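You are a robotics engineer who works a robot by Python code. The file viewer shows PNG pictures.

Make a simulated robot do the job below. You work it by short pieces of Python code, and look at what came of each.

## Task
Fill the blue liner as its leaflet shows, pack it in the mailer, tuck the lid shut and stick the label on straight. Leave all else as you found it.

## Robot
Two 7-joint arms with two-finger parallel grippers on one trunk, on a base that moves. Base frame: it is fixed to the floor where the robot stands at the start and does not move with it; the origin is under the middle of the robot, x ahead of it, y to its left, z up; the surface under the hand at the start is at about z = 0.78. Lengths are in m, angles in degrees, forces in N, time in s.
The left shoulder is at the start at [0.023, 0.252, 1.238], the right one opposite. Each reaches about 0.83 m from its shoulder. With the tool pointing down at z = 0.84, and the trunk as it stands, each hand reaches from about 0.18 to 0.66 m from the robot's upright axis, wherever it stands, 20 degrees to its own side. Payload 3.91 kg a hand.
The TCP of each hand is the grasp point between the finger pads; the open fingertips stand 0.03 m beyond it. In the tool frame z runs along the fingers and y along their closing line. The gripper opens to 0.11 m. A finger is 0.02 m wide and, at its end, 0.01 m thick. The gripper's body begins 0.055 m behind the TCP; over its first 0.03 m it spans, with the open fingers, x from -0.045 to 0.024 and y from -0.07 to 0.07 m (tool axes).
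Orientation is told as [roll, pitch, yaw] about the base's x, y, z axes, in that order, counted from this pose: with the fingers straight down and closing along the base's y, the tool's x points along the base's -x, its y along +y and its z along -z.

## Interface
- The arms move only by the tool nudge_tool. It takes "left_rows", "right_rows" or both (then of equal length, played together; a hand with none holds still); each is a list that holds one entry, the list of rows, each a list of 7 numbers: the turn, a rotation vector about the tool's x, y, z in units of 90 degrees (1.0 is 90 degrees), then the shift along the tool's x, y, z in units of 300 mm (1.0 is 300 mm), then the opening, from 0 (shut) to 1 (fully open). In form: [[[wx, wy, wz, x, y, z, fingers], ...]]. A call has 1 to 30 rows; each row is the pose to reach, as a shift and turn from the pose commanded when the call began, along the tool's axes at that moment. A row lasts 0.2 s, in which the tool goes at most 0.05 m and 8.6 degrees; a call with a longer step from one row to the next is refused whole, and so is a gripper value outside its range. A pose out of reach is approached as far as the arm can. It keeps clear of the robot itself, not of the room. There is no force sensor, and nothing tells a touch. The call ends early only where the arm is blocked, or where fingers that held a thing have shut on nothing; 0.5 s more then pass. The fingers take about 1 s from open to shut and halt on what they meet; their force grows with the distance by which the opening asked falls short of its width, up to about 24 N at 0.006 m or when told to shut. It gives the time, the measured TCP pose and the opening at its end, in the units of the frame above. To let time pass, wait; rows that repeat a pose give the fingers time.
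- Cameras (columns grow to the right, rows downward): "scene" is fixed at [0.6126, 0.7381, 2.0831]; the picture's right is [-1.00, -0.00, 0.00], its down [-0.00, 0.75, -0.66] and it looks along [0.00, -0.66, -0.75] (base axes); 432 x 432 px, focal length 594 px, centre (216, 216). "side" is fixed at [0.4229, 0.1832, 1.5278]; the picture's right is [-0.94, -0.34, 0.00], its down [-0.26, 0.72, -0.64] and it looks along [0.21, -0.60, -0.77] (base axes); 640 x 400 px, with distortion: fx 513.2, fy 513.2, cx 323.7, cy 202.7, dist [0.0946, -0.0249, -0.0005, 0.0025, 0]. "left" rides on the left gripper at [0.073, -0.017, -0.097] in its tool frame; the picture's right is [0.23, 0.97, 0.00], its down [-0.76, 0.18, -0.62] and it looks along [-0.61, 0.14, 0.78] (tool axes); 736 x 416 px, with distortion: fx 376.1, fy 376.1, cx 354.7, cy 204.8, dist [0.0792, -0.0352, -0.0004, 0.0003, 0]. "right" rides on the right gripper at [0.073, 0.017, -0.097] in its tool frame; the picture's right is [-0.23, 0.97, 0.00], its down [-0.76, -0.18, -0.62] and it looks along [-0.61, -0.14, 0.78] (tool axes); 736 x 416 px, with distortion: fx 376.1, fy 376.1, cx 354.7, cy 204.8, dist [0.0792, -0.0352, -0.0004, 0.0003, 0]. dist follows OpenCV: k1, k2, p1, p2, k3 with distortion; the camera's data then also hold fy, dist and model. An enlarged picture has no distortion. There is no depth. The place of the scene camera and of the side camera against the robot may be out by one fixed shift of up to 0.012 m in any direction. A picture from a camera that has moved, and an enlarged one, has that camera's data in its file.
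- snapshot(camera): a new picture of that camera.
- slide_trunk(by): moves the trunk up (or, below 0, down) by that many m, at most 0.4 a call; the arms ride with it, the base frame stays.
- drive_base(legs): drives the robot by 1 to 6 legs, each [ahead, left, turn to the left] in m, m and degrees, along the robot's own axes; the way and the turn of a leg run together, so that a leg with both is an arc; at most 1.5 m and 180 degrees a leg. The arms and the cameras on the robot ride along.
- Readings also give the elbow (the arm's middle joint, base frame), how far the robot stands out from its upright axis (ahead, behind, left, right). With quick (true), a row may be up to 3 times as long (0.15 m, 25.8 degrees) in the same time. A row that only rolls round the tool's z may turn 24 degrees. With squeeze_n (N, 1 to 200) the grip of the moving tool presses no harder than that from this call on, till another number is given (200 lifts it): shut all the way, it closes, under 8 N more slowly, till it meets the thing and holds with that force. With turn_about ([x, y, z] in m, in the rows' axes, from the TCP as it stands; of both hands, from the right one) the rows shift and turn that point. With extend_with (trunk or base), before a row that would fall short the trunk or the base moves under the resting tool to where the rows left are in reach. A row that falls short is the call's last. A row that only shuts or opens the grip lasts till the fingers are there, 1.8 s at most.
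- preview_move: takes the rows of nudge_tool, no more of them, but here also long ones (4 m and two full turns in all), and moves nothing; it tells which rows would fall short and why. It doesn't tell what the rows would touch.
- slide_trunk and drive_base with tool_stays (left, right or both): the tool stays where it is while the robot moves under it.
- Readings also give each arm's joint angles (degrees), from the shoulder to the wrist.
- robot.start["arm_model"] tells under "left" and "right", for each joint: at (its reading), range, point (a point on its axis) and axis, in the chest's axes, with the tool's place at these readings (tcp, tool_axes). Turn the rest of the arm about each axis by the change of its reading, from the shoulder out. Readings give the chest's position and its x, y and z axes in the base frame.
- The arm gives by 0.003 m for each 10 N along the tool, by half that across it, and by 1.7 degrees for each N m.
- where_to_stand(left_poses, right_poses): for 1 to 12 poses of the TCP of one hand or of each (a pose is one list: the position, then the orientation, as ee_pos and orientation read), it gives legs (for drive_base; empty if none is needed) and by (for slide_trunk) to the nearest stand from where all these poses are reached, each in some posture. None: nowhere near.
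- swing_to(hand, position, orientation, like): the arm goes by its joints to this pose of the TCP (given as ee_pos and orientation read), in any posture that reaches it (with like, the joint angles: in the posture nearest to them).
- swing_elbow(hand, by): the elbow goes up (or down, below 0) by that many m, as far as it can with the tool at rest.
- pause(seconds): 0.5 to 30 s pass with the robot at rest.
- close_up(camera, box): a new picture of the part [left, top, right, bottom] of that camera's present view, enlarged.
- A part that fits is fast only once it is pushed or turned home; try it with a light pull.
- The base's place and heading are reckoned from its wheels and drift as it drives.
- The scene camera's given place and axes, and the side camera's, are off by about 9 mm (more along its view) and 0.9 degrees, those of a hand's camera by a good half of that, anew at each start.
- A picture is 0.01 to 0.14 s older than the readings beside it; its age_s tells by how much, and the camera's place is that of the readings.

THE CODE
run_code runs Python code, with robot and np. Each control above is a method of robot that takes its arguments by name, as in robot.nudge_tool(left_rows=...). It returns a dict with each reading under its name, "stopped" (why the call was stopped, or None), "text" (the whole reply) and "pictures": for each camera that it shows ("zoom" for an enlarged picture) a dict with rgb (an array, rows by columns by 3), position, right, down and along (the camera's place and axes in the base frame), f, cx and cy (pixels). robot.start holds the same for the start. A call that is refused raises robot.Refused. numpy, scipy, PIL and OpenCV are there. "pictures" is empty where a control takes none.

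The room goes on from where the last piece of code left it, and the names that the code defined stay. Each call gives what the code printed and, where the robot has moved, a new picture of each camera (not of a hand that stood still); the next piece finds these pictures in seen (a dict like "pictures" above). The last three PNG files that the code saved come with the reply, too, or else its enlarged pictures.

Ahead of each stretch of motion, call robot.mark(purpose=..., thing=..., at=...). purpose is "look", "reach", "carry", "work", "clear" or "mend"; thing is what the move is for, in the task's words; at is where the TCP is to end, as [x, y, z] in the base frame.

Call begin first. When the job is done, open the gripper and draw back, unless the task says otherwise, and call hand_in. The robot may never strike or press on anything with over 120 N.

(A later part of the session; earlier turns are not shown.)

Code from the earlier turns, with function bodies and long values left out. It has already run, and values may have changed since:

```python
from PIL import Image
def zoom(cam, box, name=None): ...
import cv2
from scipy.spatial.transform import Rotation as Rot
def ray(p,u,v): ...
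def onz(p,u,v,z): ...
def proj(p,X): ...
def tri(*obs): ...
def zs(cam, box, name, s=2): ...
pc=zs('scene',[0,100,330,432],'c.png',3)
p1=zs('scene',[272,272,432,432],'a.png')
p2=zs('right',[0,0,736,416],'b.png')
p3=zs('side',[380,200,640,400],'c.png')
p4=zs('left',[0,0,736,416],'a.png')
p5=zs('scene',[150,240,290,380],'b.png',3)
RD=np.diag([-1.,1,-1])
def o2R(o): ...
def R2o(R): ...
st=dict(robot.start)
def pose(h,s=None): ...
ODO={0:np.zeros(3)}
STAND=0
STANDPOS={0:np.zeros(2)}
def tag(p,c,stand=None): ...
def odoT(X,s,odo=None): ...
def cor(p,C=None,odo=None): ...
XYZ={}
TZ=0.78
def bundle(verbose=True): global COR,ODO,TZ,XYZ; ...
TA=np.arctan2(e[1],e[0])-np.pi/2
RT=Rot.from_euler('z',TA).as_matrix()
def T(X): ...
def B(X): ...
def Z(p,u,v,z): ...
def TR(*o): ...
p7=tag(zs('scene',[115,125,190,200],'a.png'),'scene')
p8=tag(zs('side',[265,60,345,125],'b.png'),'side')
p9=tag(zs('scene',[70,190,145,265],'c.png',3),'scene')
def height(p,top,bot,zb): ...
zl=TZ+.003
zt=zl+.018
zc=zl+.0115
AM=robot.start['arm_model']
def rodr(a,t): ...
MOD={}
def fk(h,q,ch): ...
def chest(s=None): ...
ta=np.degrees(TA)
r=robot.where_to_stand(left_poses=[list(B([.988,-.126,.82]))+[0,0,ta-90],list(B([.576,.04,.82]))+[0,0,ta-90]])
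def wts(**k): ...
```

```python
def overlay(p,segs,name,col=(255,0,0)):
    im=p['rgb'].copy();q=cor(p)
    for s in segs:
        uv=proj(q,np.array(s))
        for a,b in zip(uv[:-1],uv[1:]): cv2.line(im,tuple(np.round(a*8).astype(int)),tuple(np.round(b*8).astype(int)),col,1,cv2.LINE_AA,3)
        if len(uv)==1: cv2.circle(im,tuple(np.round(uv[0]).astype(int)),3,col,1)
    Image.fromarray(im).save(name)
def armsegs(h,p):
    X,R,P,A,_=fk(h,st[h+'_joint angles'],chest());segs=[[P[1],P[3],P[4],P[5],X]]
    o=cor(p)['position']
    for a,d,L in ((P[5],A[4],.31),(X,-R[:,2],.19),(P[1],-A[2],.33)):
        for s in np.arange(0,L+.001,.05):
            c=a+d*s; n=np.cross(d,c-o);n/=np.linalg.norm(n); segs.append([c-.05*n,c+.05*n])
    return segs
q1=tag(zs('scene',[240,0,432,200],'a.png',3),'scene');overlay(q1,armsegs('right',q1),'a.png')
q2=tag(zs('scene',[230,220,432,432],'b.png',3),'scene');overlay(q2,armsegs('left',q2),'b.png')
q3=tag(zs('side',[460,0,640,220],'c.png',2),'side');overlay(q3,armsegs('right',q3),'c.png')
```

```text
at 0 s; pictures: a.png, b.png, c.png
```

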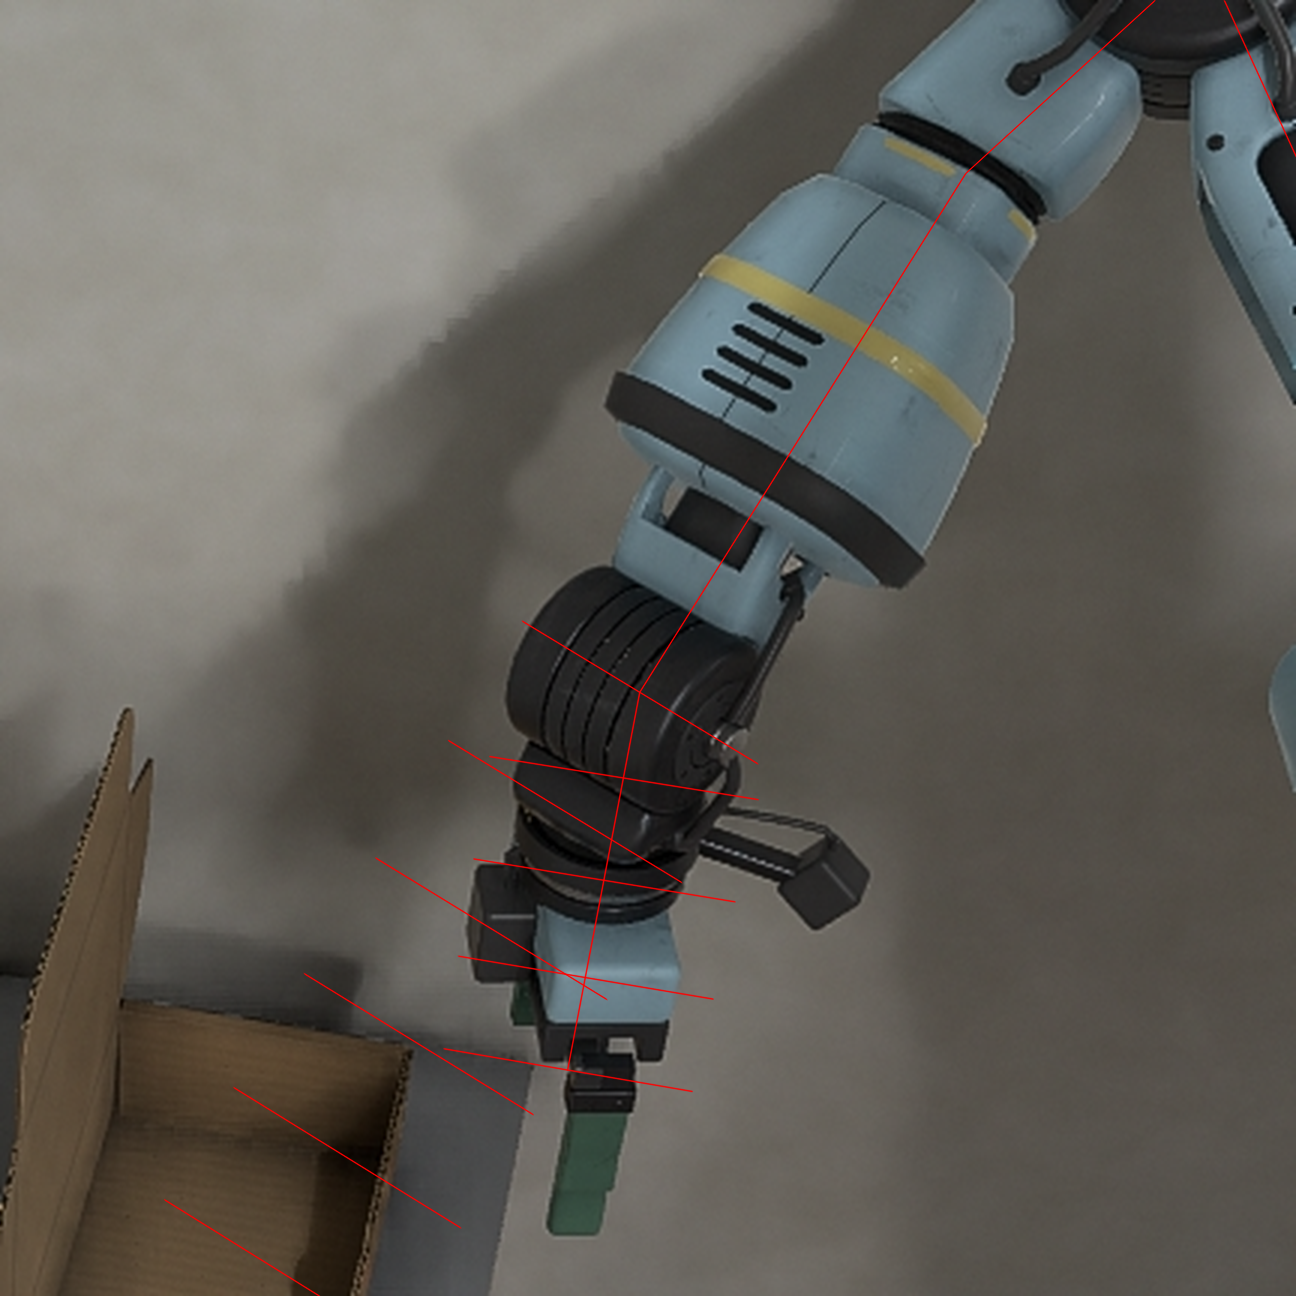

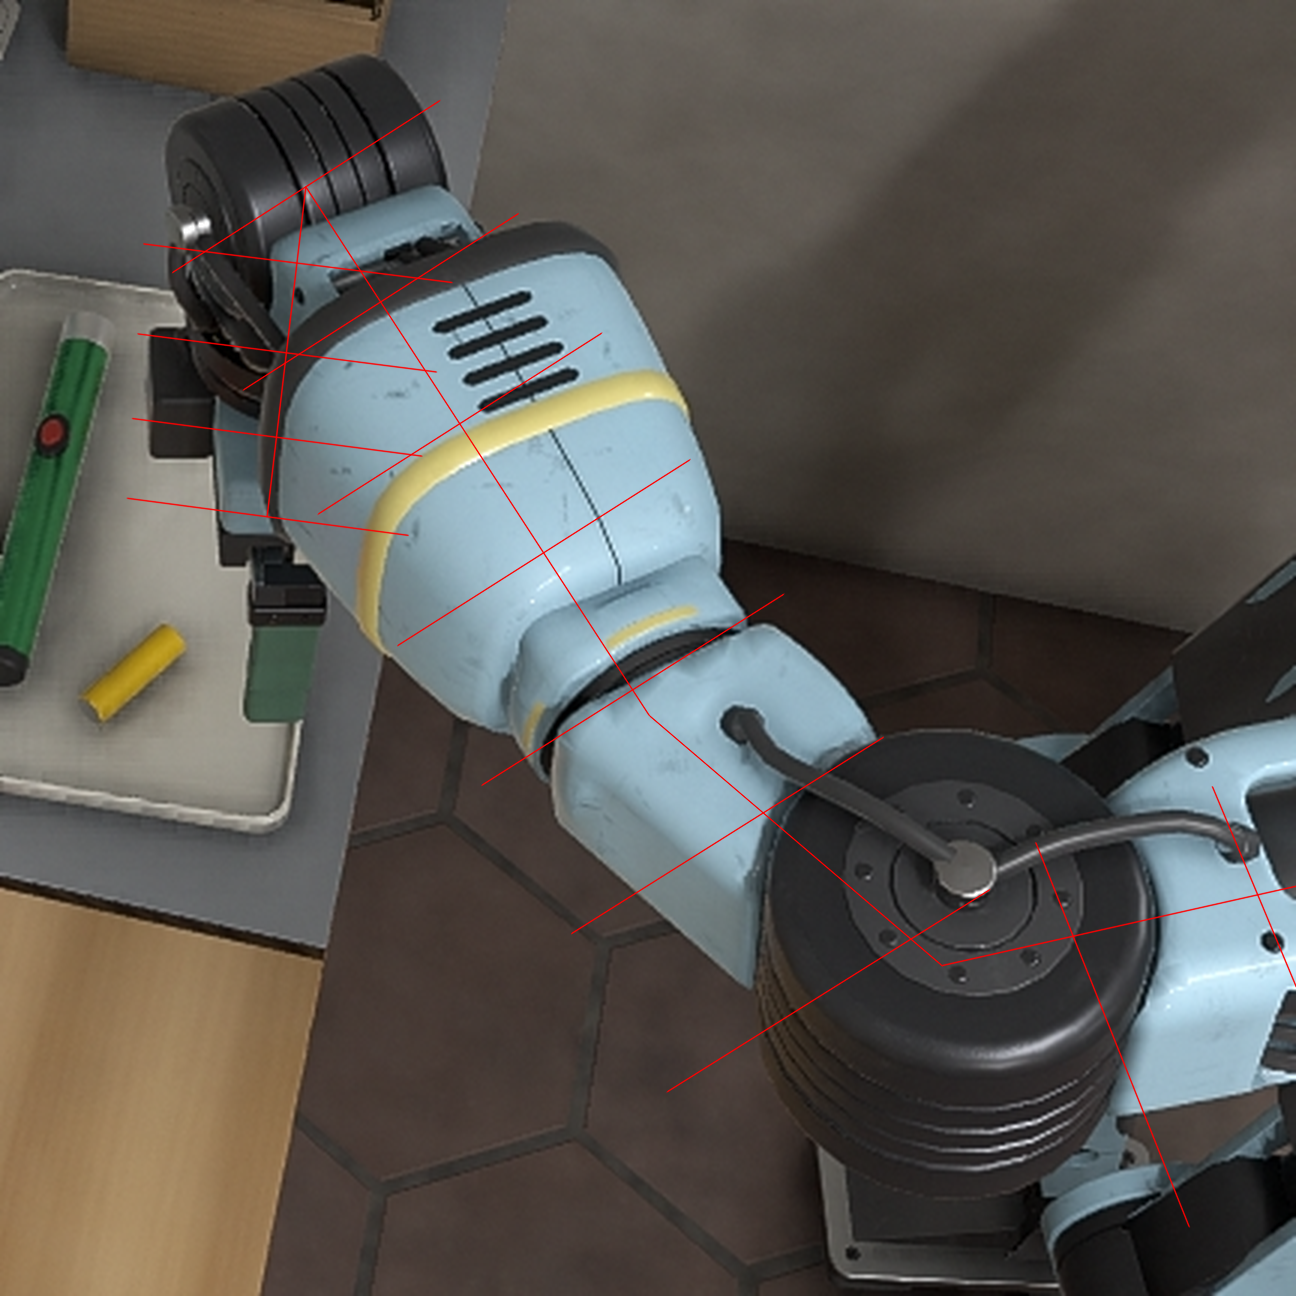

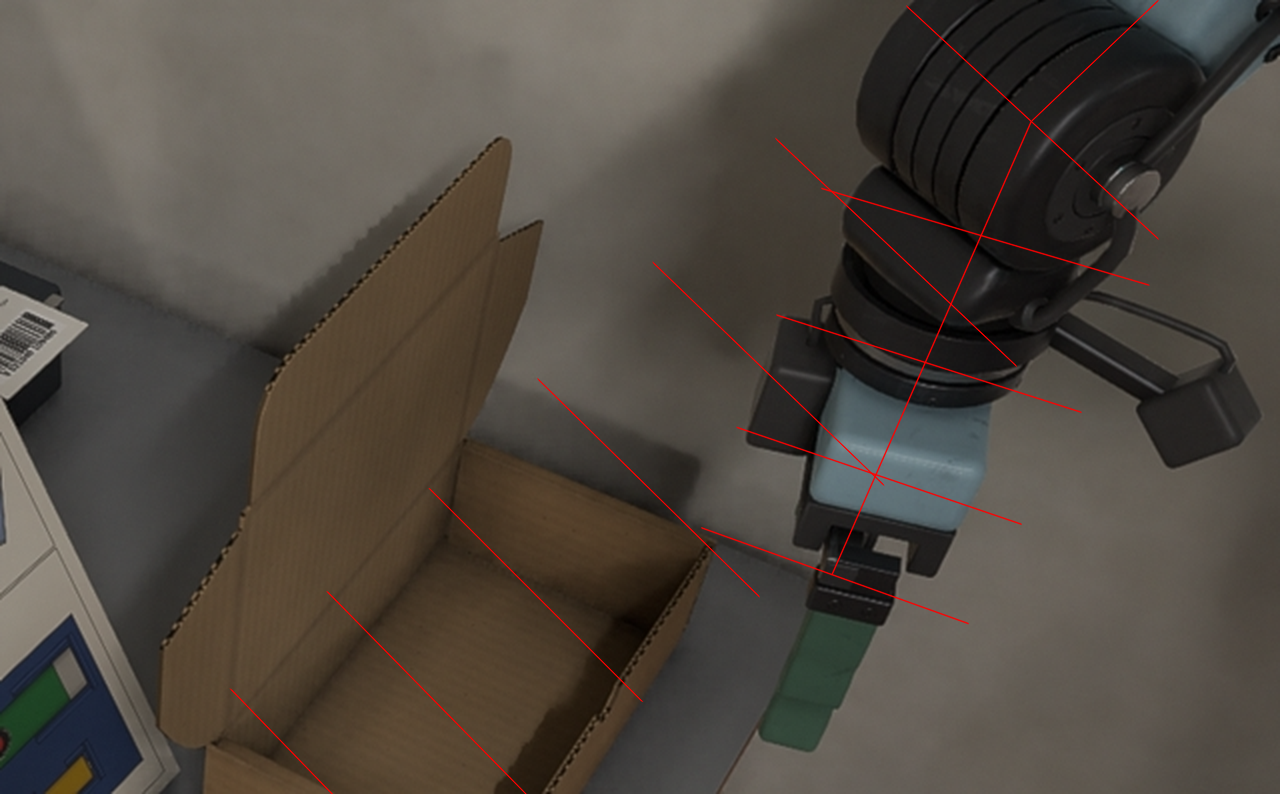

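```python
r=robot.preview_move(right_rows=[[[0,0,0,-0.3,0.3,0,1]]]);print(r)
# everything below in table frame
def chT(s=None):
    p,R=chest(s); return T(p),RT.T@R
def mkchest(u,v,hd,z=1.2421,pitch=12.8):
    return np.array([u,v,z]),Rot.from_euler('yz',[pitch,hd],degrees=True).as_matrix()
def Rz(a): return Rot.from_euler('z',a,degrees=True).as_matrix()
def Ry(a): return Rot.from_euler('y',a,degrees=True).as_matrix()
def Rx(a): return Rot.from_euler('x',a,degrees=True).as_matrix()
def box(c,hs,R=np.eye(3)): return (np.array(c,float),np.array(hs,float),R)
def sdf(b,P):
    q=np.abs((P-b[0])@b[2])-b[1]
    return np.linalg.norm(np.maximum(q,0),axis=1)+np.minimum(q.max(1),0)
a,b_,c=T(XYZ['leafTR']),T(XYZ['leafTL']),T(XYZ['leafBR'])
e1=(b_-a)/np.linalg.norm(b_-a);e2=(c-a);e2-=e1*(e2@e1);L2=np.linalg.norm(e2);e2/=L2
OBS={'leaf':box((b_+c)/2+[.002,0,0],[.211,L2/2,.003],np.stack([e1,e2,np.cross(e1,e2)],1)),
'wallR':box([0.5,-.543-.5,1],[3,.5,2]),'wallB':box([1.135+.5,0,1],[.5,3,2]),
'table':box([.775,.5,TZ-.02],[.347,1.03,.02]),
'lid':box([.6215,-.327,.948],[.003,.105,.098]),'flaps':box([.6215,-.327,.903],[.003,.173,.055]),'lid2':box([.6215,-.327,.917],[.003,.118,.067]),
'mailer':box([.552,-.327,.816],[.071,.127,.0345]),'disp':box([.92,-.379,.816],[.056,.065,.035]),
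'leaf2':box([1.0,.45,.91],[.09,.22,.135])}
def spheres(h,q,ch,w=0.11):
    X,R,P,A,_=fk(h,q,ch); S_=[];N=[]
    def add(n,p,r): S_.append(np.r_[p,r]);N.append(n)
    add('sh',P[1],.08)
    for s in(.08,.14,.2,.26): add('up',P[1]-A[2]*s,.06)
    for s in(-.018,.018): add('elb',P[3]+A[3]*s,.061)
    for s,r in((.04,.045),(.085,.066),(.11,.063),(.135,.058),(.16,.052),(.2,.045),(.24,.045)): add('fore',P[5]+A[4]*s,r)
    for s in(-.018,.018): add('wrist',P[5]+A[5]*s,.046)
    for n,p,r in handsph(h,w): add(n,X+R@p,r)
    return np.array(S_),N
def handsph(h,w):
    o=[('flange',np.array([0,0,-.14]),.04),('flange',np.array([0,0,-.115]),.036)]
    sg=1 if h=='right' else -1
    o+=[('cam',np.array([.084,.02*sg,-.11]),.023),('cam',np.array([.055,.013*sg,-.12]),.012),('body',np.array([-.03,0,-.09]),.024)]
    for y in(-.048,-.024,0,.024,.048): o.append(('body',np.array([0,y,-.075]),.03))
    for s in(-1,1):
        o.append(('carr',np.array([0,s*(w/2+.004),-.047]),.015))
        for z in(-.03,-.015,0,.012):
            for x in(-.004,.004): o.append(('fing',np.array([x,s*(w/2+.007),z]),.007))
        for x in(-.005,.005): o.append(('tip',np.array([x,s*(w/2+.005),.025]),.005))
    return o
def clear(h,q,ch,w=0.11,skip=(),obs=None,allv=False):
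    S_,N=spheres(h,q,ch,w); out=[]
    for k,b in (obs or OBS).items():
        d=sdf(b,S_[:,:3])-S_[:,3]
        for i,n in enumerate(N):
            if (k,n) in skip or k in skip or n in skip: d[i]=9
        i=d.argmin(); out.append((round(float(d[i]),3),k,N[i]))
    out.sort(); return out if allv else out[0]
def jac(X,P,A): return np.vstack([np.cross(A,X-P).T,A.T])
def ik(h,X,R,ch,q0,it=40):
    q=np.array(q0,float);m=MOD[h]
    for _ in range(it):
        x,r,P,A,_=fk(h,q,ch); e=np.r_[X-x,Rot.from_matrix(R@r.T).as_rotvec()]
        if np.abs(e).max()<1e-4: return q,0
        J=jac(x,P,A); dq=np.degrees(J.T@np.linalg.solve(J@J.T+1e-4*np.eye(6),e))
        q=np.clip(q+dq/max(1,np.abs(dq).max()/20),m['lo'],m['hi'])
    return q,np.linalg.norm(e)
# analytic IK over the elbow's swivel
def aik(h,X,R,ch,sw,marg=4):
    sg=1 if h=='left' else -1; m=MOD[h]
    Rt=ch[1].T@R; W=ch[1].T@(X-ch[0])-.19*Rt[:,2]-np.array([.02,.252*sg,0]); D=np.linalg.norm(W)
    l1,l2=np.hypot(.03,.3328),np.hypot(.03,.3073); c=(D*D-l1*l1-l2*l2)/(2*l1*l2)
    if abs(c)>1: return []
    q4=np.degrees(np.arccos(c)+np.arctan(.03/.3328)+np.arctan(.03/.3073))
    E0=np.array([.03,0,-.3328]);W0=E0+Ry(-q4)@np.array([-.03,0,-.3073])
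    def fr(w,e):
        w=w/np.linalg.norm(w);e=e-w*(e@w);e/=np.linalg.norm(e);return np.stack([w,e,np.cross(w,e)],1)
    F=fr(W,ch[1][2].copy()); Rs=rodr(F[:,0],np.radians(-sg*sw))@F@fr(W0,E0).T   # sw=0 elbow up, 90 out, 180 down
    out=[]; a1,a2,a3=Rot.from_matrix(Rs).as_euler('YXZ',degrees=True)
    Rw=(Rs@Ry(-q4)).T@Rt@RD; b1,b2,b3=Rot.from_matrix(Rw).as_euler('ZYZ',degrees=True)
    for s1 in((a1,a2,a3),(a1+180,180-a2,a3+180)):
        for s2 in((b1,b2,b3),(b1+180,-b2,b3+180)):
            q=(np.array([-s1[0],sg*s1[1],s1[2],q4,s2[0],-s2[1],s2[2]])+180)%360-180
            if (q>m['lo']+marg).all() and (q<m['hi']-marg).all(): out.append(q)
    return out
def swivel(h,q,ch):
    sg=1 if h=='left' else -1
    _,_,P,_,_=fk(h,q,ch); w=P[5]-P[1];w/=np.linalg.norm(w);up=np.array([0,0,1.])-w*w[2];up/=np.linalg.norm(up);e=P[3]-P[1]
    return -sg*np.degrees(np.arctan2(e@np.cross(w,up),e@up))
def poseT(h,s=None):
    P,R=pose(h,s);return T(P),RT.T@R
for h in AM:
    sw=swivel(h,st[h+'_joint angles'],chT());print(h,sw,aik(h,*poseT(h),chT(),sw),clear(h,st[h+'_joint angles'],chT()))
def scan(h,X,R,ch,w=.04,skip=('tip','fing'),sws=range(-40,200,10),obs=None):
    o=[]
    for sw in sws:
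        qs=aik(h,np.array(X),R,ch,sw)
        if qs: o.append((sw,clear(h,qs[0],ch,w,skip,obs),[np.round(q).astype(int).tolist() for q in qs]))
    return o
for h,stand in(('right',(.28,-.09,45)),('right',(.26,-.09,60)),('right',(.33,-.1,30)),('left',(.277,-.159,-45)),('left',(.35,-.14,-25))):
    print(h,stand)
    for X in([.988,-.126,.818],[.9455,-.081,.816]):
        for o in scan(h,X,Rz(90-4.4)@RD,mkchest(*stand),sws=range(-30,70,15)): print('  ',X[0],o)
```

```text
{'stopped': None, 'text': 'every row is in reach', 'every row is in reach': '', 'pictures': {}}
left 93.97008197004544 [array([ 95.3095,  14.7612, -88.8546,  81.5673,  83.0405, -88.2216,
        66.9427]), array([  95.3095,   14.7612,  -88.8546,   81.5673,  -96.9595,   88.2216,
       -113.0573])] (0.18, 'table', 'tip')
right 42.647508050864246 [array([ -13.9409,  130.9434,    0.0891,  128.7381, -104.5012,  -44.1116,
        -42.682 ]), array([-13.9409, 130.9434,   0.0891, 128.7381,  75.4988,  44.1116,
       137.318 ])] (0.018, 'wallR', 'elb')
right (0.28, -0.09, 45)
   0.988 (45, (-0.169, 'wallR', 'fore'), [[101, 52, 138, 62, -117, -47, 40], [101, 52, 138, 62, 63, 47, -140]])
   0.988 (60, (-0.346, 'wallR', 'fore'), [[91, 56, 117, 62, -102, -54, 37], [91, 56, 117, 62, 78, 54, -143]])
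   0.9455 (45, (-0.119, 'wallR', 'fore'), [[104, 48, 141, 71, -112, -44, 27], [104, 48, 141, 71, 68, 44, -153]])
   0.9455 (60, (-0.326, 'wallR', 'fore'), [[94, 54, 121, 71, -98, -53, 24], [94, 54, 121, 71, 82, 53, -156]])
right (0.26, -0.09, 60)
   0.988 (0, (0.017, 'table', 'fore'), [[-62, 129, 12, 71, 0, 28, -103]])
   0.988 (15, (-0.021, 'table', 'fore'), [[-60, 121, 1, 71, -152, -31, 59], [-60, 121, 1, 71, 28, 31, -121]])
   0.988 (60, (-0.372, 'wallR', 'fore'), [[74, 80, 99, 71, -98, -53, 36], [74, 80, 99, 71, 82, 53, -144]])
   0.9455 (0, (0.008, 'table', 'fore'), [[-60, 136, 12, 81, 0, 22, -109]])
   0.9455 (15, (-0.028, 'table', 'fore'), [[-58, 127, 2, 81, -146, -25, 46], [-58, 127, 2, 81, 34, 25, -134]])
   0.9455 (30, (-0.047, 'table', 'fore'), [[-59, 117, -11, 81, -122, -32, 32], [-59, 117, -11, 81, 58, 32, -148]])
   0.9455 (60, (-0.376, 'wallR', 'fore'), [[85, 78, 112, 81, -93, -51, 23], [85, 78, 112, 81, 87, 51, -157]])
right (0.33, -0.1, 30)
   0.988 (45, (-0.127, 'wallR', 'fore'), [[100, 29, 138, 56, -120, -49, 39], [100, 29, 138, 56, 60, 49, -141]])
   0.988 (60, (-0.274, 'wallR', 'fore'), [[93, 34, 121, 56, -105, -56, 35], [93, 34, 121, 56, 75, 56, -145]])
   0.9455 (45, (-0.1, 'wallR', 'fore'), [[102, 26, 139, 65, -116, -46, 27], [102, 26, 139, 65, 64, 46, -153]])
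   0.9455 (60, (-0.264, 'wallR', 'fore'), [[95, 31, 123, 65, -101, -54, 23], [95, 31, 123, 65, 79, 54, -157]])
left (0.277, -0.159, -45)
   0.988 (45, (0.058, 'leaf', 'fore'), [[100, 51, -137, 61, 118, -47, 130], [100, 51, -137, 61, -62, 47, -50]])
   0.988 (60, (0.049, 'leaf', 'fore'), [[91, 55, -117, 61, 103, -55, 134], [91, 55, -117, 61, -77, 55, -46]])
   0.9455 (60, (0.022, 'leaf', 'fore'), [[93, 66, -119, 78, 95, -52, 142], [93, 66, -119, 78, -85, 52, -38]])
left (0.35, -0.14, -25)
   0.988 (45, (0.056, 'leaf', 'fore'), [[99, 21, -138, 53, 122, -50, 133], [99, 21, -138, 53, -58, 50, -47]])
   0.988 (60, (0.05, 'leaf', 'fore'), [[93, 25, -122, 53, 106, -56, 136], [93, 25, -122, 53, -74, 56, -44]])
   0.9455 (45, (0.035, 'leaf', 'fore'), [[104, 30, -141, 73, 111, -43, 144], [104, 30, -141, 73, -69, 43, -36]])
   0.9455 (60, (0.028, 'leaf', 'fore'), [[97, 36, -124, 73, 97, -52, 147], [97, 36, -124, 73, -83, 52, -33]])
at 0 s; pictures: scene, side
```

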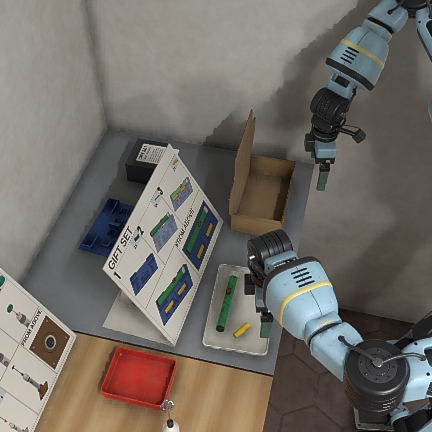

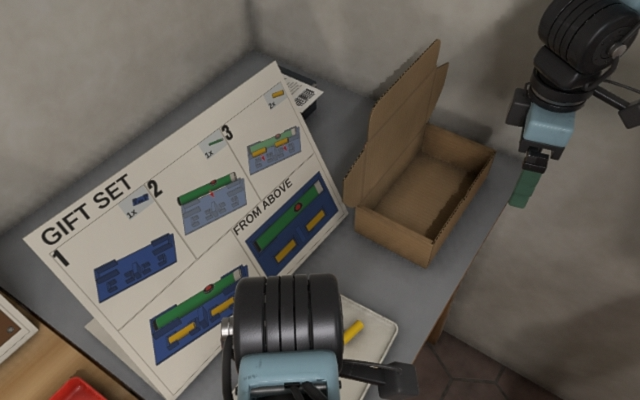

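```python
def spheres(h,q,ch,w=0.11):
    X,R,P,A,_=fk(h,q,ch); S_=[];N=[]; sg=1 if h=='left' else -1
    def add(n,p,r): S_.append((p[0],p[1],p[2],r));N.append(n)
    add('sh',P[1],.08)
    for s in(.08,.14,.2,.26): add('up',P[1]-sg*A[2]*s,.06)
    for s in(-.018,.018): add('elb',P[3]+A[3]*s,.061)
    for s,r in((.04,.045),(.085,.066),(.11,.063),(.135,.058),(.16,.052),(.2,.045),(.24,.045)): add('fore',P[5]+sg*A[4]*s,r)
    for s in(-.018,.018): add('wrist',P[5]+A[5]*s,.046)
    for n,p,r in handsph(h,w): add(n,X+R@p,r)
    return np.array(S_),N
def aik(h,X,R,ch,sw,marg=4):
    sg=1 if h=='left' else -1; m=MOD[h]
    Rt=ch[1].T@R; W=ch[1].T@(X-ch[0])-.19*Rt[:,2]-np.array([.02,.252*sg,0]); D=np.linalg.norm(W)
    l1,l2=np.hypot(.03,.3328),np.hypot(.03,.3073); c=(D*D-l1*l1-l2*l2)/(2*l1*l2)
    if abs(c)>1: return []
    q4=np.degrees(np.arccos(c)+np.arctan(.03/.3328)+np.arctan(.03/.3073))
    R4=rodr([0,-1,0],np.radians(q4))
    E0=np.array([.03,0,-.3328]);W0=E0+R4@np.array([-.03,0,-.3073])
    def fr(w,e):
        w=w/np.linalg.norm(w);e=e-w*(e@w);e/=np.linalg.norm(e);return np.stack([w,e,np.cross(w,e)],1)
    F=fr(W,ch[1][2].copy()); Rs=rodr(F[:,0],np.radians(-sg*sw))@F@fr(W0,E0).T
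    out=[]; a1,a2,a3=Rot.from_matrix(Rs).as_euler('YXZ',degrees=True)
    Rw=(Rs@R4).T@Rt@RD; b1,b2,b3=Rot.from_matrix(Rw).as_euler('ZYZ',degrees=True)
    for s1 in((a1,a2,a3),(a1+180,180-a2,a3+180)):
        for s2 in((b1,b2,b3),(b1+180,-b2,b3+180)):
            q=(np.array([-s1[0],sg*s1[1],sg*s1[2],q4,sg*s2[0],-s2[1],sg*s2[2]])+180)%360-180
            if (q>m['lo']+marg).all() and (q<m['hi']-marg).all(): out.append(q)
    return out
for h in AM:
    sw=swivel(h,st[h+'_joint angles'],chT());print(h,sw,aik(h,*poseT(h),chT(),sw),clear(h,st[h+'_joint angles'],chT()))
for h,stand in(('right',(.28,-.09,45)),('right',(.33,-.1,30)),('right',(.37,-.13,15)),('left',(.33,-.15,-30)),('left',(.37,-.15,-15)),('left',(.39,-.16,0))):
    print(h,stand)
    for X in([.988,-.126,.818],[.9455,-.081,.816],[.939,-.165,.816]):
        for o in scan(h,X,Rz(90-4.4)@RD,mkchest(*stand),sws=range(30,121,15)): print('  ',X[0],o[:2],o[2][0])
```

```text
left 93.97008197004544 [array([ 95.3095,  14.7612, -88.8546,  81.5673,  83.0405, -88.2216,
        66.9427]), array([  95.3095,   14.7612,  -88.8546,   81.5673,  -96.9595,   88.2216,
       -113.0573])] (0.18, 'table', 'tip')
right 42.647508050864246 [array([-13.9409, 130.9434,  -0.0891, 128.7381, 104.5012, -44.1116,
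        42.682 ]), array([ -13.9409,  130.9434,   -0.0891,  128.7381,  -75.4988,   44.1116,
       -137.318 ])] (0.018, 'wallR', 'elb')
right (0.28, -0.09, 45)
   0.988 (45, (0.066, 'leaf', 'fore')) [101, 52, -138, 62, 117, -47, -40]
   0.988 (60, (0.059, 'leaf', 'fore')) [91, 56, -117, 62, 102, -54, -37]
   0.988 (75, (0.046, 'leaf', 'fore')) [78, 58, -93, 62, 89, -62, -36]
   0.988 (90, (0.03, 'leaf', 'fore')) [64, 57, -68, 62, 77, -70, -37]
   0.988 (105, (0.013, 'leaf', 'fore')) [53, 53, -46, 62, 65, -78, -40]
   0.988 (120, (0.001, 'leaf', 'fore')) [46, 47, -28, 62, 53, -85, -44]
   0.9455 (45, (0.04, 'leaf', 'fore')) [104, 48, -141, 71, 112, -44, -27]
   0.9455 (60, (0.035, 'leaf', 'fore')) [94, 54, -121, 71, 98, -53, -24]
   0.9455 (75, (0.027, 'leaf', 'fore')) [80, 57, -97, 71, 86, -62, -24]
   0.9455 (90, (0.011, 'leaf', 'fore')) [65, 56, -72, 71, 74, -71, -26]
   0.9455 (105, (-0.011, 'leaf', 'fore')) [53, 52, -49, 71, 63, -79, -29]
   0.9455 (120, (-0.018, 'leaf', 'fore')) [44, 45, -31, 71, 52, -87, -34]
   0.939 (60, (0.031, 'leaf', 'fore')) [93, 66, -120, 80, 93, -51, -27]
   0.939 (75, (0.022, 'leaf', 'fore')) [70, 69, -86, 80, 82, -61, -27]
   0.939 (90, (0.014, 'leaf', 'fore')) [47, 65, -54, 80, 72, -71, -30]
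   0.939 (105, (0.006, 'leaf', 'fore')) [34, 58, -30, 80, 62, -80, -34]
   0.939 (120, (-0.024, 'lid', 'up')) [28, 50, -14, 80, 51, -88, -39]
right (0.33, -0.1, 30)
   0.988 (45, (0.065, 'leaf', 'fore')) [100, 29, -138, 56, 120, -49, -39]
   0.988 (60, (0.059, 'leaf', 'fore')) [93, 34, -121, 56, 105, -56, -35]
   0.988 (75, (0.049, 'leaf', 'fore')) [86, 36, -103, 56, 91, -63, -34]
   0.988 (90, (0.037, 'leaf', 'fore')) [77, 37, -85, 56, 78, -70, -35]
   0.988 (105, (0.022, 'leaf', 'fore')) [69, 35, -67, 56, 66, -77, -37]
   0.988 (120, (0.009, 'leaf', 'fore')) [62, 31, -50, 56, 53, -84, -41]
   0.9455 (45, (0.039, 'leaf', 'fore')) [102, 26, -139, 65, 116, -46, -27]
   0.9455 (60, (0.035, 'leaf', 'fore')) [95, 31, -123, 65, 101, -54, -23]
   0.9455 (75, (0.029, 'leaf', 'fore')) [87, 34, -106, 65, 88, -62, -23]
   0.9455 (90, (0.016, 'leaf', 'fore')) [78, 35, -88, 65, 76, -70, -24]
   0.9455 (105, (-0.003, 'leaf', 'fore')) [69, 33, -70, 65, 65, -78, -27]
   0.9455 (120, (-0.013, 'leaf', 'fore')) [61, 30, -53, 65, 53, -85, -31]
   0.939 (45, (0.04, 'leaf', 'fore')) [105, 38, -142, 77, 109, -42, -26]
   0.939 (60, (0.035, 'leaf', 'fore')) [97, 44, -124, 77, 95, -52, -23]
   0.939 (75, (0.028, 'leaf', 'fore')) [85, 48, -104, 77, 84, -61, -24]
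   0.939 (90, (0.021, 'leaf', 'fore')) [72, 48, -82, 77, 73, -71, -26]
   0.939 (105, (0.015, 'leaf', 'fore')) [60, 45, -61, 77, 62, -80, -29]
   0.939 (120, (-0.012, 'lid', 'up')) [50, 40, -42, 77, 52, -88, -35]
right (0.37, -0.13, 15)
   0.988 (45, (0.042, 'leaf', 'fore')) [93, 2, -138, 34, 128, -57, -46]
   0.988 (60, (0.037, 'leaf', 'fore')) [90, 5, -123, 34, 112, -61, -44]
   0.988 (75, (0.028, 'leaf', 'fore')) [86, 7, -108, 34, 98, -65, -42]
   0.988 (90, (0.017, 'leaf', 'fore')) [82, 8, -93, 34, 83, -70, -42]
   0.988 (105, (0.005, 'leaf', 'fore')) [78, 7, -79, 34, 69, -74, -43]
   0.988 (120, (-0.007, 'leaf', 'fore')) [74, 6, -64, 34, 55, -78, -46]
   0.9455 (45, (0.022, 'leaf', 'fore')) [96, 0, -139, 45, 125, -53, -35]
   0.9455 (60, (0.02, 'leaf', 'fore')) [92, 3, -125, 45, 109, -58, -31]
   0.9455 (75, (0.014, 'leaf', 'fore')) [87, 6, -110, 45, 95, -64, -30]
   0.9455 (90, (0.001, 'leaf', 'fore')) [82, 7, -96, 45, 81, -70, -30]
   0.9455 (105, (-0.016, 'leaf', 'fore')) [77, 7, -81, 45, 68, -75, -32]
   0.9455 (120, (-0.03, 'leaf', 'fore')) [71, 6, -67, 45, 54, -81, -35]
   0.939 (45, (0.033, 'leaf', 'fore')) [102, 13, -139, 64, 116, -46, -30]
   0.939 (60, (0.029, 'leaf', 'fore')) [96, 19, -125, 64, 101, -54, -27]
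   0.939 (75, (0.024, 'leaf', 'fore')) [89, 22, -109, 64, 88, -62, -26]
   0.939 (90, (0.019, 'leaf', 'fore')) [81, 24, -93, 64, 76, -70, -27]
   0.939 (105, (0.014, 'leaf', 'fore')) [72, 23, -77, 64, 65, -78, -30]
   0.939 (120, (-0.004, 'lid', 'up')) [65, 20, -61, 64, 53, -85, -34]
left (0.33, -0.15, -30)
   0.988 (45, (0.058, 'leaf', 'fore')) [99, 29, -138, 56, 120, -49, 132]
   0.988 (60, (0.05, 'leaf', 'fore')) [93, 33, -121, 56, 105, -56, 136]
   0.988 (75, (0.029, 'leaf', 'elb')) [86, 36, -103, 56, 91, -63, 137]
   0.988 (90, (0.008, 'leaf', 'fore')) [77, 36, -85, 56, 78, -70, 136]
   0.988 (105, (-0.023, 'leaf', 'fore')) [69, 35, -67, 56, 66, -77, 134]
   0.988 (120, (-0.043, 'leaf', 'fore')) [63, 31, -50, 56, 53, -83, 130]
   0.9455 (45, (0.035, 'leaf', 'fore')) [105, 38, -142, 75, 110, -43, 143]
   0.9455 (60, (0.027, 'leaf', 'fore')) [96, 44, -124, 75, 96, -52, 146]
   0.9455 (75, (0.015, 'leaf', 'fore')) [85, 48, -103, 75, 84, -61, 146]
   0.9455 (90, (-0.007, 'leaf', 'fore')) [72, 48, -81, 75, 73, -71, 144]
   0.9455 (105, (-0.036, 'leaf', 'fore')) [60, 45, -61, 75, 63, -80, 140]
   0.9455 (120, (-0.037, 'leaf', 'fore')) [51, 39, -42, 75, 52, -87, 135]
   0.939 (45, (0.033, 'leaf', 'fore')) [103, 27, -140, 67, 114, -45, 146]
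   0.939 (60, (0.028, 'leaf', 'fore')) [96, 32, -124, 67, 100, -53, 150]
   0.939 (75, (0.019, 'leaf', 'fore')) [87, 35, -106, 67, 87, -62, 150]
   0.939 (90, (0.001, 'leaf', 'fore')) [77, 36, -88, 67, 76, -70, 149]
   0.939 (105, (-0.035, 'leaf', 'fore')) [68, 35, -70, 67, 64, -79, 146]
   0.939 (120, (-0.046, 'leaf', 'fore')) [60, 31, -52, 67, 52, -86, 141]
left (0.37, -0.15, -15)
   0.988 (45, (0.042, 'leaf', 'fore')) [96, 7, -138, 42, 126, -54, 126]
   0.988 (60, (0.035, 'leaf', 'fore')) [92, 11, -123, 42, 110, -59, 129]
   0.988 (75, (0.022, 'leaf', 'fore')) [87, 13, -108, 42, 95, -64, 131]
   0.988 (90, (0.002, 'leaf', 'fore')) [82, 14, -93, 42, 82, -70, 131]
   0.988 (105, (-0.02, 'leaf', 'fore')) [77, 13, -77, 42, 68, -75, 129]
   0.988 (120, (-0.038, 'leaf', 'fore')) [72, 11, -62, 42, 55, -80, 126]
   0.9455 (45, (0.027, 'leaf', 'fore')) [102, 18, -140, 66, 115, -45, 139]
   0.9455 (60, (0.02, 'leaf', 'fore')) [96, 23, -125, 66, 100, -54, 142]
   0.9455 (75, (0.009, 'leaf', 'fore')) [88, 27, -109, 66, 88, -62, 143]
   0.9455 (90, (-0.01, 'leaf', 'fore')) [80, 28, -92, 66, 76, -70, 142]
   0.9455 (105, (-0.039, 'leaf', 'fore')) [71, 27, -75, 66, 64, -78, 139]
   0.9455 (120, (-0.043, 'leaf', 'fore')) [63, 24, -59, 66, 53, -86, 134]
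   0.939 (45, (0.022, 'leaf', 'fore')) [100, 6, -139, 56, 120, -49, 140]
   0.939 (60, (0.018, 'leaf', 'fore')) [95, 10, -125, 56, 105, -56, 144]
   0.939 (75, (0.009, 'leaf', 'fore')) [88, 14, -110, 56, 91, -63, 145]
   0.939 (90, (-0.006, 'leaf', 'fore')) [82, 15, -95, 56, 78, -70, 144]
   0.939 (105, (-0.03, 'leaf', 'fore')) [75, 15, -80, 56, 66, -77, 142]
   0.939 (120, (-0.039, 'leaf', 'fore')) [68, 13, -65, 56, 53, -83, 138]
left (0.39, -0.16, 0)
   0.9455 (45, (0.007, 'leaf', 'fore')) [97, -2, -139, 48, 123, -52, 126]
   0.9455 (60, (-0.0, 'leaf', 'fore')) [93, 2, -125, 48, 108, -57, 129]
   0.9455 (75, (-0.01, 'leaf', 'fore')) [88, 5, -111, 48, 94, -64, 131]
   0.9455 (90, (-0.025, 'leaf', 'fore')) [82, 6, -97, 48, 80, -70, 130]
   0.9455 (105, (-0.04, 'leaf', 'fore')) [76, 6, -82, 48, 67, -76, 128]
   0.9455 (120, (-0.043, 'leaf', 'fore')) [71, 5, -68, 48, 54, -81, 125]
   0.939 (45, (-0.006, 'leaf', 'fore')) [92, -15, -141, 31, 129, -58, 125]
   0.939 (60, (-0.011, 'leaf', 'fore')) [89, -12, -127, 31, 113, -61, 128]
   0.939 (75, (-0.017, 'leaf', 'fore')) [86, -10, -113, 31, 98, -65, 129]
   0.939 (90, (-0.027, 'leaf', 'fore')) [82, -9, -99, 31, 84, -69, 129]
   0.939 (105, (-0.038, 'leaf', 'fore')) [78, -9, -85, 31, 70, -74, 128]
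   0.939 (120, (-0.047, 'leaf', 'fore')) [74, -10, -72, 31, 56, -77, 126]
at 0 s; pictures: none, as the robot has not moved
```

```python
q1=tag(zs('right',[560,120,680,188],'a.png',1),'right')
q2=tag(zs('left',[200,15,350,100],'b.png',1),'left')
q3=tag(zs('scene',[205,265,275,345],'c.png',3),'scene')
print(T(Z(p4,1002,541,TZ+.01)),T(Z(p4,978,535,TZ)))
for z in(.8,.85,.9,.95,1.0,1.05): print(z,T(Z(pc,655,1192,z)),T(Z(pc,665,1262,z)))
print([T(Z(pc,*uv,TZ+.025)) for uv in((460,968),(690,1015),(640,1195),(395,1140))],T(Z(pc,299,920,TZ)))
```

```text
[0.6293 0.4185 0.7915] [0.6392 0.4127 0.7815]
0.8 [0.6426 0.3495 0.8   ] [0.6251 0.3874 0.8   ]
0.85 [0.6335 0.3697 0.85  ] [0.6167 0.4061 0.85  ]
0.9 [0.6244 0.3899 0.9   ] [0.6083 0.4248 0.9   ]
0.95 [0.6153 0.4101 0.95  ] [0.5999 0.4435 0.95  ]
1.0 [0.6062 0.4302 1.    ] [0.5915 0.4622 1.    ]
1.05 [0.5971 0.4504 1.05  ] [0.5831 0.4809 1.05  ]
[array([0.799 , 0.2445, 0.8065]), array([0.6533, 0.2406, 0.8065]), array([0.6492, 0.3559, 0.8065]), array([0.7971, 0.3587, 0.8065])] [0.9173 0.225  0.7815]
at 0 s; pictures: a.png, b.png, c.png
```

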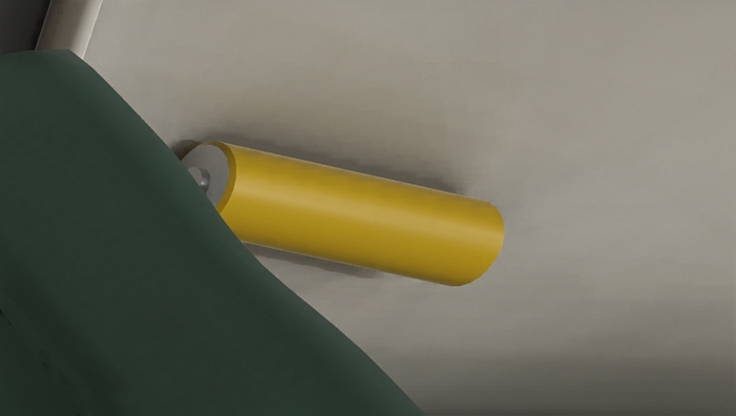

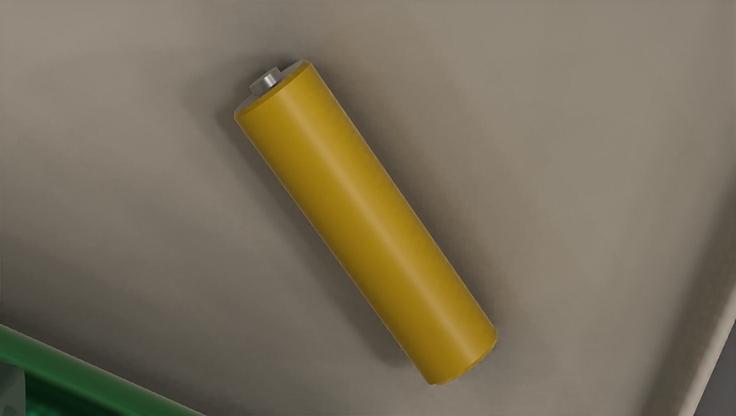

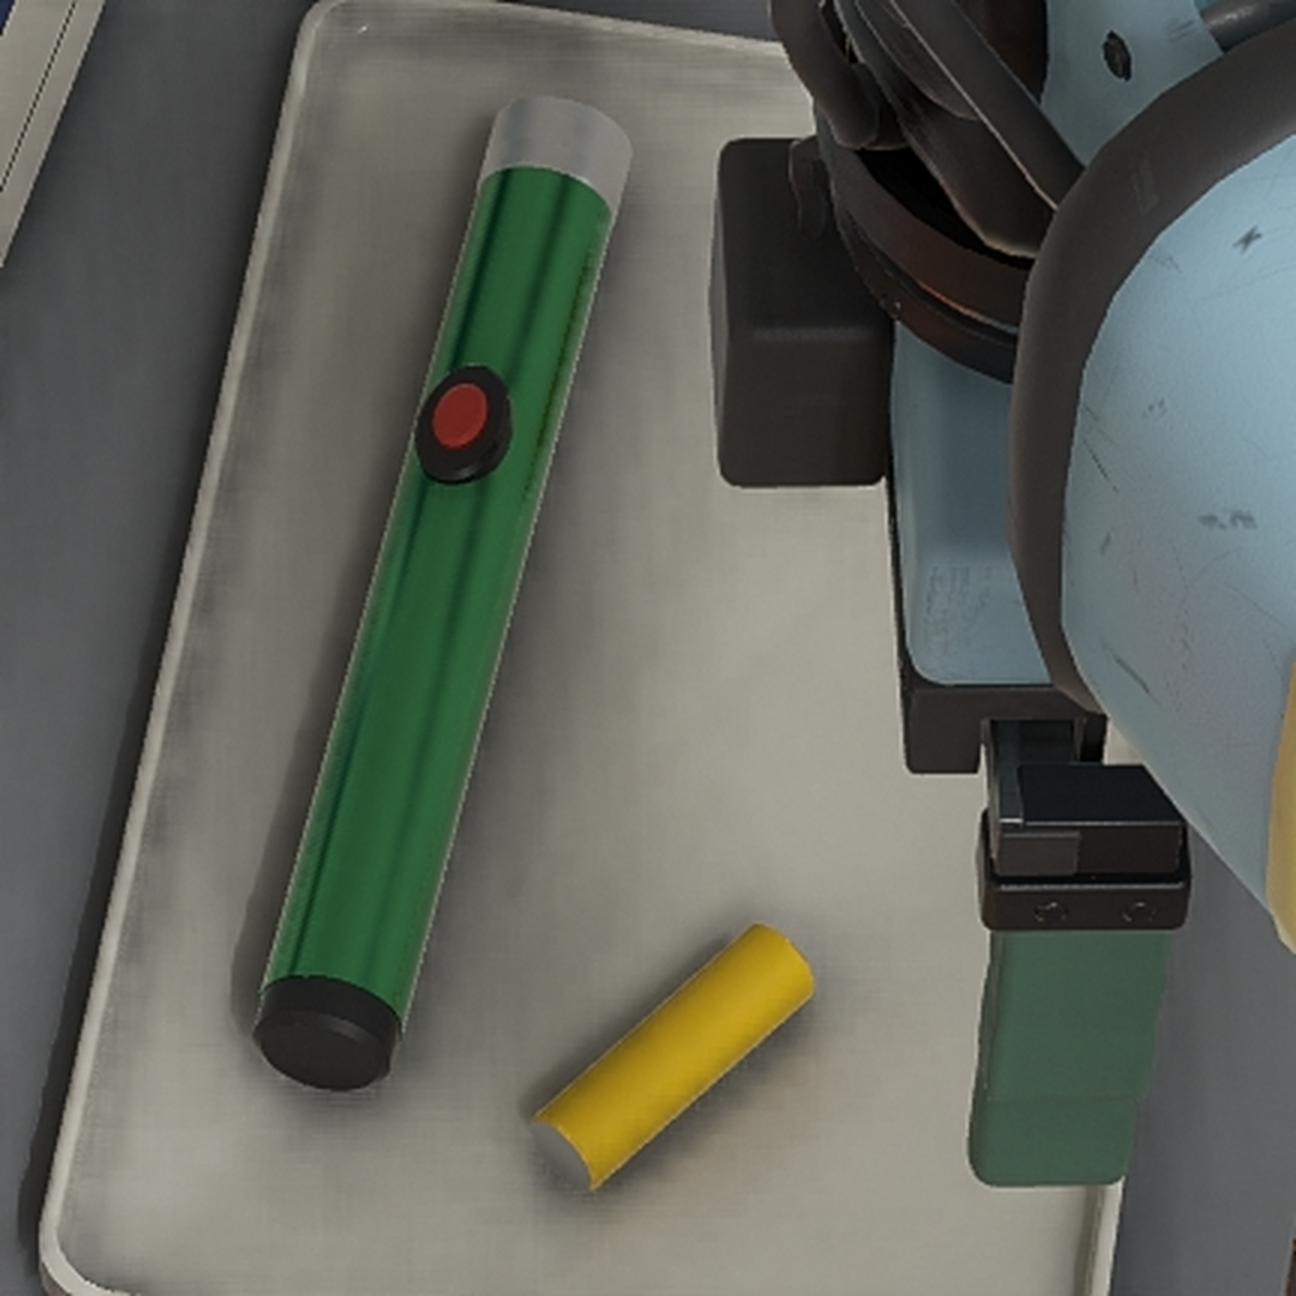

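```python
OBS['tall']=box([.595,.455,.92],[.045,.045,.15]); OBS['redtray']=box([.725,.3,.795],[.078,.06,.015])
def jpath(h,q0,q1,ch,n=25,w=.11):
    Xs=[];cl=[]
    for t in np.linspace(0,1,n):
        q=q0+(q1-q0)*t; Xs.append(fk(h,q,ch)[0]); cl.append(clear(h,q,ch,w))
    Xs=np.array(Xs);d=Xs[-1]-Xs[0];t=np.clip((Xs-Xs[0])@d/(d@d),0,1)
    return round(np.linalg.norm(Xs-Xs[0]-t[:,None]*d,axis=1).max(),3),round(min(Xs[0,2],Xs[-1,2])-Xs[:,2].min(),3),min(cl)
q0=np.array(st['right_joint angles'])
for stand in((0.,0.,44.4),(.08,-.02,44.4),(.15,-.03,44.4),(.258,-.086,44.4)):
    ch=mkchest(*stand); print(stand,fk('right',q0,ch)[0],clear('right',q0,ch),clear('left',st['left_joint angles'],ch))
    for z in(.93,1.0):
      for sw in(60,75,90,105,120):
        for q in aik('right',np.array([.576,.041,z]),Rz(-89)@RD,ch,sw):
            if q[5]>0: print('  ',z,sw,np.round(q),jpath('right',q0,q,ch))
```

```text
(0.0, 0.0, 44.4) [ 0.4947 -0.0408  1.0122] (0.106, 'flaps', 'tip') (0.172, 'tall', 'body')
   0.93 60 [ 122.   56. -138.  101.  -84.   57.   -7.] (np.float64(0.109), np.float64(0.041), (0.044, 'lid', 'fore'))
   0.93 60 [-58. 124.  42. 101. -84.  57.  -7.] (np.float64(0.013), np.float64(0.0), (0.079, 'leaf', 'tip'))
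   0.93 75 [ 104.   62. -112.  101.  -93.   69.   -7.] (np.float64(0.119), np.float64(0.024), (0.041, 'flaps', 'body'))
   0.93 90 [  80.   63.  -81.  101. -102.   81.   -9.] (np.float64(0.121), np.float64(0.011), (0.049, 'lid', 'body'))
   0.93 105 [  59.   59.  -52.  101. -111.   93.  -12.] (np.float64(0.116), np.float64(0.004), (0.05, 'flaps', 'tip'))
   0.93 120 [  46.   50.  -31.  101. -121.  103.  -17.] (np.float64(0.112), np.float64(0.002), (0.042, 'flaps', 'tip'))
   1.0 60 [-44. 125.  37. 104. -77.  62. -10.] (np.float64(0.005), np.float64(0.0), (0.106, 'flaps', 'tip'))
   1.0 75 [ 119.   63. -119.  104.  -86.   74.   -8.] (np.float64(0.108), np.float64(0.05), (0.052, 'lid', 'body'))
   1.0 75 [-61. 117.  61. 104. -86.  74.  -8.] (np.float64(0.028), np.float64(0.0), (0.106, 'flaps', 'tip'))
   1.0 90 [ 93.  66. -86. 104. -95.  86.  -8.] (np.float64(0.111), np.float64(0.031), (0.06, 'lid', 'body'))
   1.0 105 [  69.   62.  -54.  104. -104.   98.  -10.] (np.float64(0.107), np.float64(0.02), (0.063, 'flaps', 'tip'))
   1.0 120 [  54.   53.  -32.  104. -114.  110.  -14.] (np.float64(0.103), np.float64(0.015), (0.058, 'flaps', 'tip'))
(0.08, -0.02, 44.4) [ 0.5747 -0.0608  1.0122] (0.05, 'flaps', 'tip') (0.103, 'tall', 'body')
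   0.93 60 [ 123.   52. -138.  114.  -91.   56.   11.] (np.float64(0.086), np.float64(0.027), (0.005, 'lid', 'body'))
   0.93 60 [-57. 128.  42. 114. -91.  56.  11.] (np.float64(0.005), np.float64(0.0), (0.05, 'flaps', 'tip'))
   0.93 75 [ 106.   59. -115.  114.  -98.   69.   10.] (np.float64(0.093), np.float64(0.019), (0.004, 'lid', 'body'))
   0.93 90 [  82.   61.  -85.  114. -105.   82.    7.] (np.float64(0.094), np.float64(0.011), (0.009, 'flaps', 'tip'))
   0.93 105 [  59.   57.  -57.  114. -112.   94.    3.] (np.float64(0.089), np.float64(0.008), (0.006, 'flaps', 'tip'))
   0.93 120 [  44.   49.  -36.  114. -121.  106.   -3.] (np.float64(0.086), np.float64(0.007), (0.003, 'flaps', 'tip'))
   1.0 60 [ 136.   52. -142.  117.  -82.   60.    7.] (np.float64(0.074), np.float64(0.05), (0.014, 'lid', 'body'))
   1.0 60 [-44. 128.  38. 117. -82.  60.   7.] (np.float64(0.002), np.float64(0.0), (0.05, 'flaps', 'tip'))
   1.0 75 [ 119.   60. -119.  117.  -89.   73.    8.] (np.float64(0.082), np.float64(0.041), (0.016, 'lid', 'body'))
   1.0 75 [-61. 120.  61. 117. -89.  73.   8.] (np.float64(0.015), np.float64(0.003), (0.05, 'flaps', 'tip'))
   1.0 90 [ 94.  63. -88. 117. -96.  87.   8.] (np.float64(0.082), np.float64(0.031), (0.019, 'lid2', 'fing'))
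   1.0 105 [  69.   59.  -58.  117. -104.  100.    6.] (np.float64(0.074), np.float64(0.025), (0.024, 'flaps', 'tip'))
(0.15, -0.03, 44.4) [ 0.6447 -0.0708  1.0122] (0.067, 'leaf', 'tip') (0.046, 'tall', 'body')
   0.93 60 [ 122.   47. -137.  124.  -97.   55.   27.] (np.float64(0.073), np.float64(0.015), (-0.007, 'flaps', 'fing'))
   0.93 60 [-58. 133.  43. 124. -97.  55.  27.] (np.float64(0.007), np.float64(0.0), (0.049, 'flaps', 'tip'))
   0.93 75 [ 106.   54. -117.  124. -102.   69.   25.] (np.float64(0.079), np.float64(0.014), (-0.008, 'flaps', 'fing'))
   0.93 90 [  84.   58.  -90.  124. -108.   82.   21.] (np.float64(0.082), np.float64(0.012), (-0.008, 'flaps', 'fing'))
   0.93 105 [  61.   55.  -64.  124. -114.   95.   16.] (np.float64(0.083), np.float64(0.012), (-0.017, 'lid', 'elb'))
   0.93 120 [  45.   47.  -43.  124. -121.  107.   10.] (np.float64(0.083), np.float64(0.014), (-0.047, 'lid', 'elb'))
   1.0 60 [ 135.   48. -138.  127.  -86.   59.   23.] (np.float64(0.06), np.float64(0.036), (-0.006, 'flaps', 'tip'))
   1.0 60 [-45. 132.  42. 127. -86.  59.  23.] (np.float64(0.005), np.float64(0.0), (0.054, 'flaps', 'tip'))
   1.0 75 [ 118.   56. -118.  127.  -92.   73.   23.] (np.float64(0.066), np.float64(0.034), (-0.002, 'flaps', 'tip'))
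   1.0 75 [-62. 124.  62. 127. -92.  73.  23.] (np.float64(0.01), np.float64(0.005), (0.055, 'flaps', 'tip'))
   1.0 90 [ 95.  59. -90. 127. -98.  87.  22.] (np.float64(0.066), np.float64(0.031), (0.0, 'flaps', 'tip'))
   1.0 105 [  71.   56.  -63.  127. -103.  101.   19.] (np.float64(0.061), np.float64(0.03), (0.002, 'flaps', 'tip'))
(0.258, -0.086, 44.4) [ 0.7527 -0.1268  1.0122] (-0.009, 'leaf', 'fing') (0.06, 'tall', 'body')
   0.93 60 [ 118.   27. -130.  127. -100.   56.   51.] (np.float64(0.061), np.float64(0.002), (-0.009, 'leaf', 'fing'))
   0.93 75 [ 105.   34. -116.  127. -104.   69.   48.] (np.float64(0.071), np.float64(0.01), (-0.01, 'leaf', 'fing'))
   0.93 90 [  90.   38. -100.  127. -109.   82.   44.] (np.float64(0.083), np.float64(0.019), (-0.012, 'leaf', 'body'))
   0.93 105 [  73.   38.  -82.  127. -114.   95.   39.] (np.float64(0.095), np.float64(0.027), (-0.015, 'leaf', 'carr'))
   0.93 120 [  58.   35.  -65.  127. -122.  107.   32.] (np.float64(0.105), np.float64(0.036), (-0.017, 'leaf', 'carr'))
   1.0 60 [ 127.   30. -126.  130.  -88.   59.   46.] (np.float64(0.04), np.float64(0.027), (-0.009, 'leaf', 'fing'))
   1.0 75 [ 114.   36. -111.  130.  -93.   73.   46.] (np.float64(0.047), np.float64(0.033), (-0.009, 'leaf', 'fing'))
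   1.0 90 [ 98.  39. -94. 130. -98.  87.  45.] (np.float64(0.057), np.float64(0.041), (-0.01, 'leaf', 'fing'))
   1.0 105 [  81.   38.  -76.  130. -103.  101.   42.] (np.float64(0.069), np.float64(0.049), (-0.01, 'leaf', 'fing'))
at 0 s; pictures: none, as the robot has not moved
```

```python
CMD={};GRIP={'left':.11,'right':.11}
def O2W(P,R):
    X,Rz_=odoT(P,STAND); return T(X),RT.T@Rz_@R
def W2O(P,R):
    o=ODO[STAND];c=np.r_[STANDPOS[STAND],0];Rz_=Rot.from_euler('z',o[2]).as_matrix()
    return Rz_.T@(B(P)-c-np.r_[o[:2],0])+c,Rz_.T@RT@R
def poseT(h,s=None): return O2W(*pose(h,s))
def chT(s=None): return O2W(*chest(s))
LOG=[]
def upd(r,hands=('right',),show=True):
    global st
    for k,v in r.items():
        if k!='pictures': st[k]=v
    LOG.append(dict(st))
    if r['stopped']: print('STOPPED',r['stopped'],r['text'])
    if show:
        for h in hands:
            P,R=poseT(h);q=st[h+'_joint angles']
            print(h,'t',st['t'],P,np.round(R2o(R),1),'w',st[h+'_grip_width'],'q',q,'sw',round(swivel(h,q,chT())),clear(h,q,chT(),st[h+'_grip_width'],skip=(('table','tip'),('table','fing'))))
    return r
def sync():
    for h in AM: CMD[h]=pose(h)
def drive(legs,**k):
    global STAND
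    r=robot.drive_base(legs=legs,**k)
    xy=np.array(r['robot x, y, heading'][:2]); Xw,_=odoT(np.r_[xy,0],STAND)
    ODO[STAND+1]=np.r_[Xw[:2]-xy,ODO[STAND][2]];STAND+=1;STANDPOS[STAND]=xy
    upd(r,('left','right'));sync();print(r['text']);return r
def snap(c): return tag(dict(robot.snapshot(camera=c)['pictures'][c]),c)
def zz(c,box,name,s=2): return tag(zs(c,[float(b) for b in box],name,s),c)
def mark(purpose,thing,at): robot.mark(purpose=purpose,thing=thing,at=[round(float(x),4) for x in W2O(np.array(at,float),np.eye(3))[0]])
mark('reach','torch',[.49,-.017,1.012])
r=drive([[0.005,0.025,30.0]])
```

```text
left t 2.0 [0.315  0.4049 0.9932] [ 0.   0.  45.5] w 0.11 q [95.3, 14.7, -88.9, 81.5, 83.0, -88.1, 67.0] sw 94 (0.174, 'tall', 'body')
right t 2.0 [ 0.4903 -0.0062  1.0121] [ 0.   0.  45.6] w 0.1102 q [-14.3, 130.9, 0.0, 128.9, -76.0, 43.9, -136.8] sw 43 (0.133, 'flaps', 'fing')
t: 2.0
left_ee_pos: [0.4056, 0.3141, 0.9932]
left_orientation: [0.0, 0.0, 31.1]
left_grip_width: 0.11
left_joint angles: [95.3, 14.7, -88.9, 81.5, 83.0, -88.1, 67.0]
left_elbow: [0.1378, 0.4698, 1.1968]
right_ee_pos: [0.4734, -0.1277, 1.0121]
right_orientation: [0.0, 0.0, 31.2]
right_grip_width: 0.1102
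right_joint angles: [-14.3, 130.9, 0.0, 128.9, -76.0, 43.9, -136.8]
right_elbow: [0.3867, -0.3287, 1.4189]
trunk travel left (down, up): [-0.491, 0.023]
robot x, y, heading: [-0.004, 0.0213, 31.1]
stands out: [0.546, 0.28, 0.371, 0.585]
chest position: [0.0017, 0.0258, 1.2437]
chest axes: [[0.8347, 0.5042, -0.2217], [-0.517, 0.856, 0.0003], [0.1899, 0.1143, 0.9751]]
at 2 s; pictures: scene, right, left, side
```

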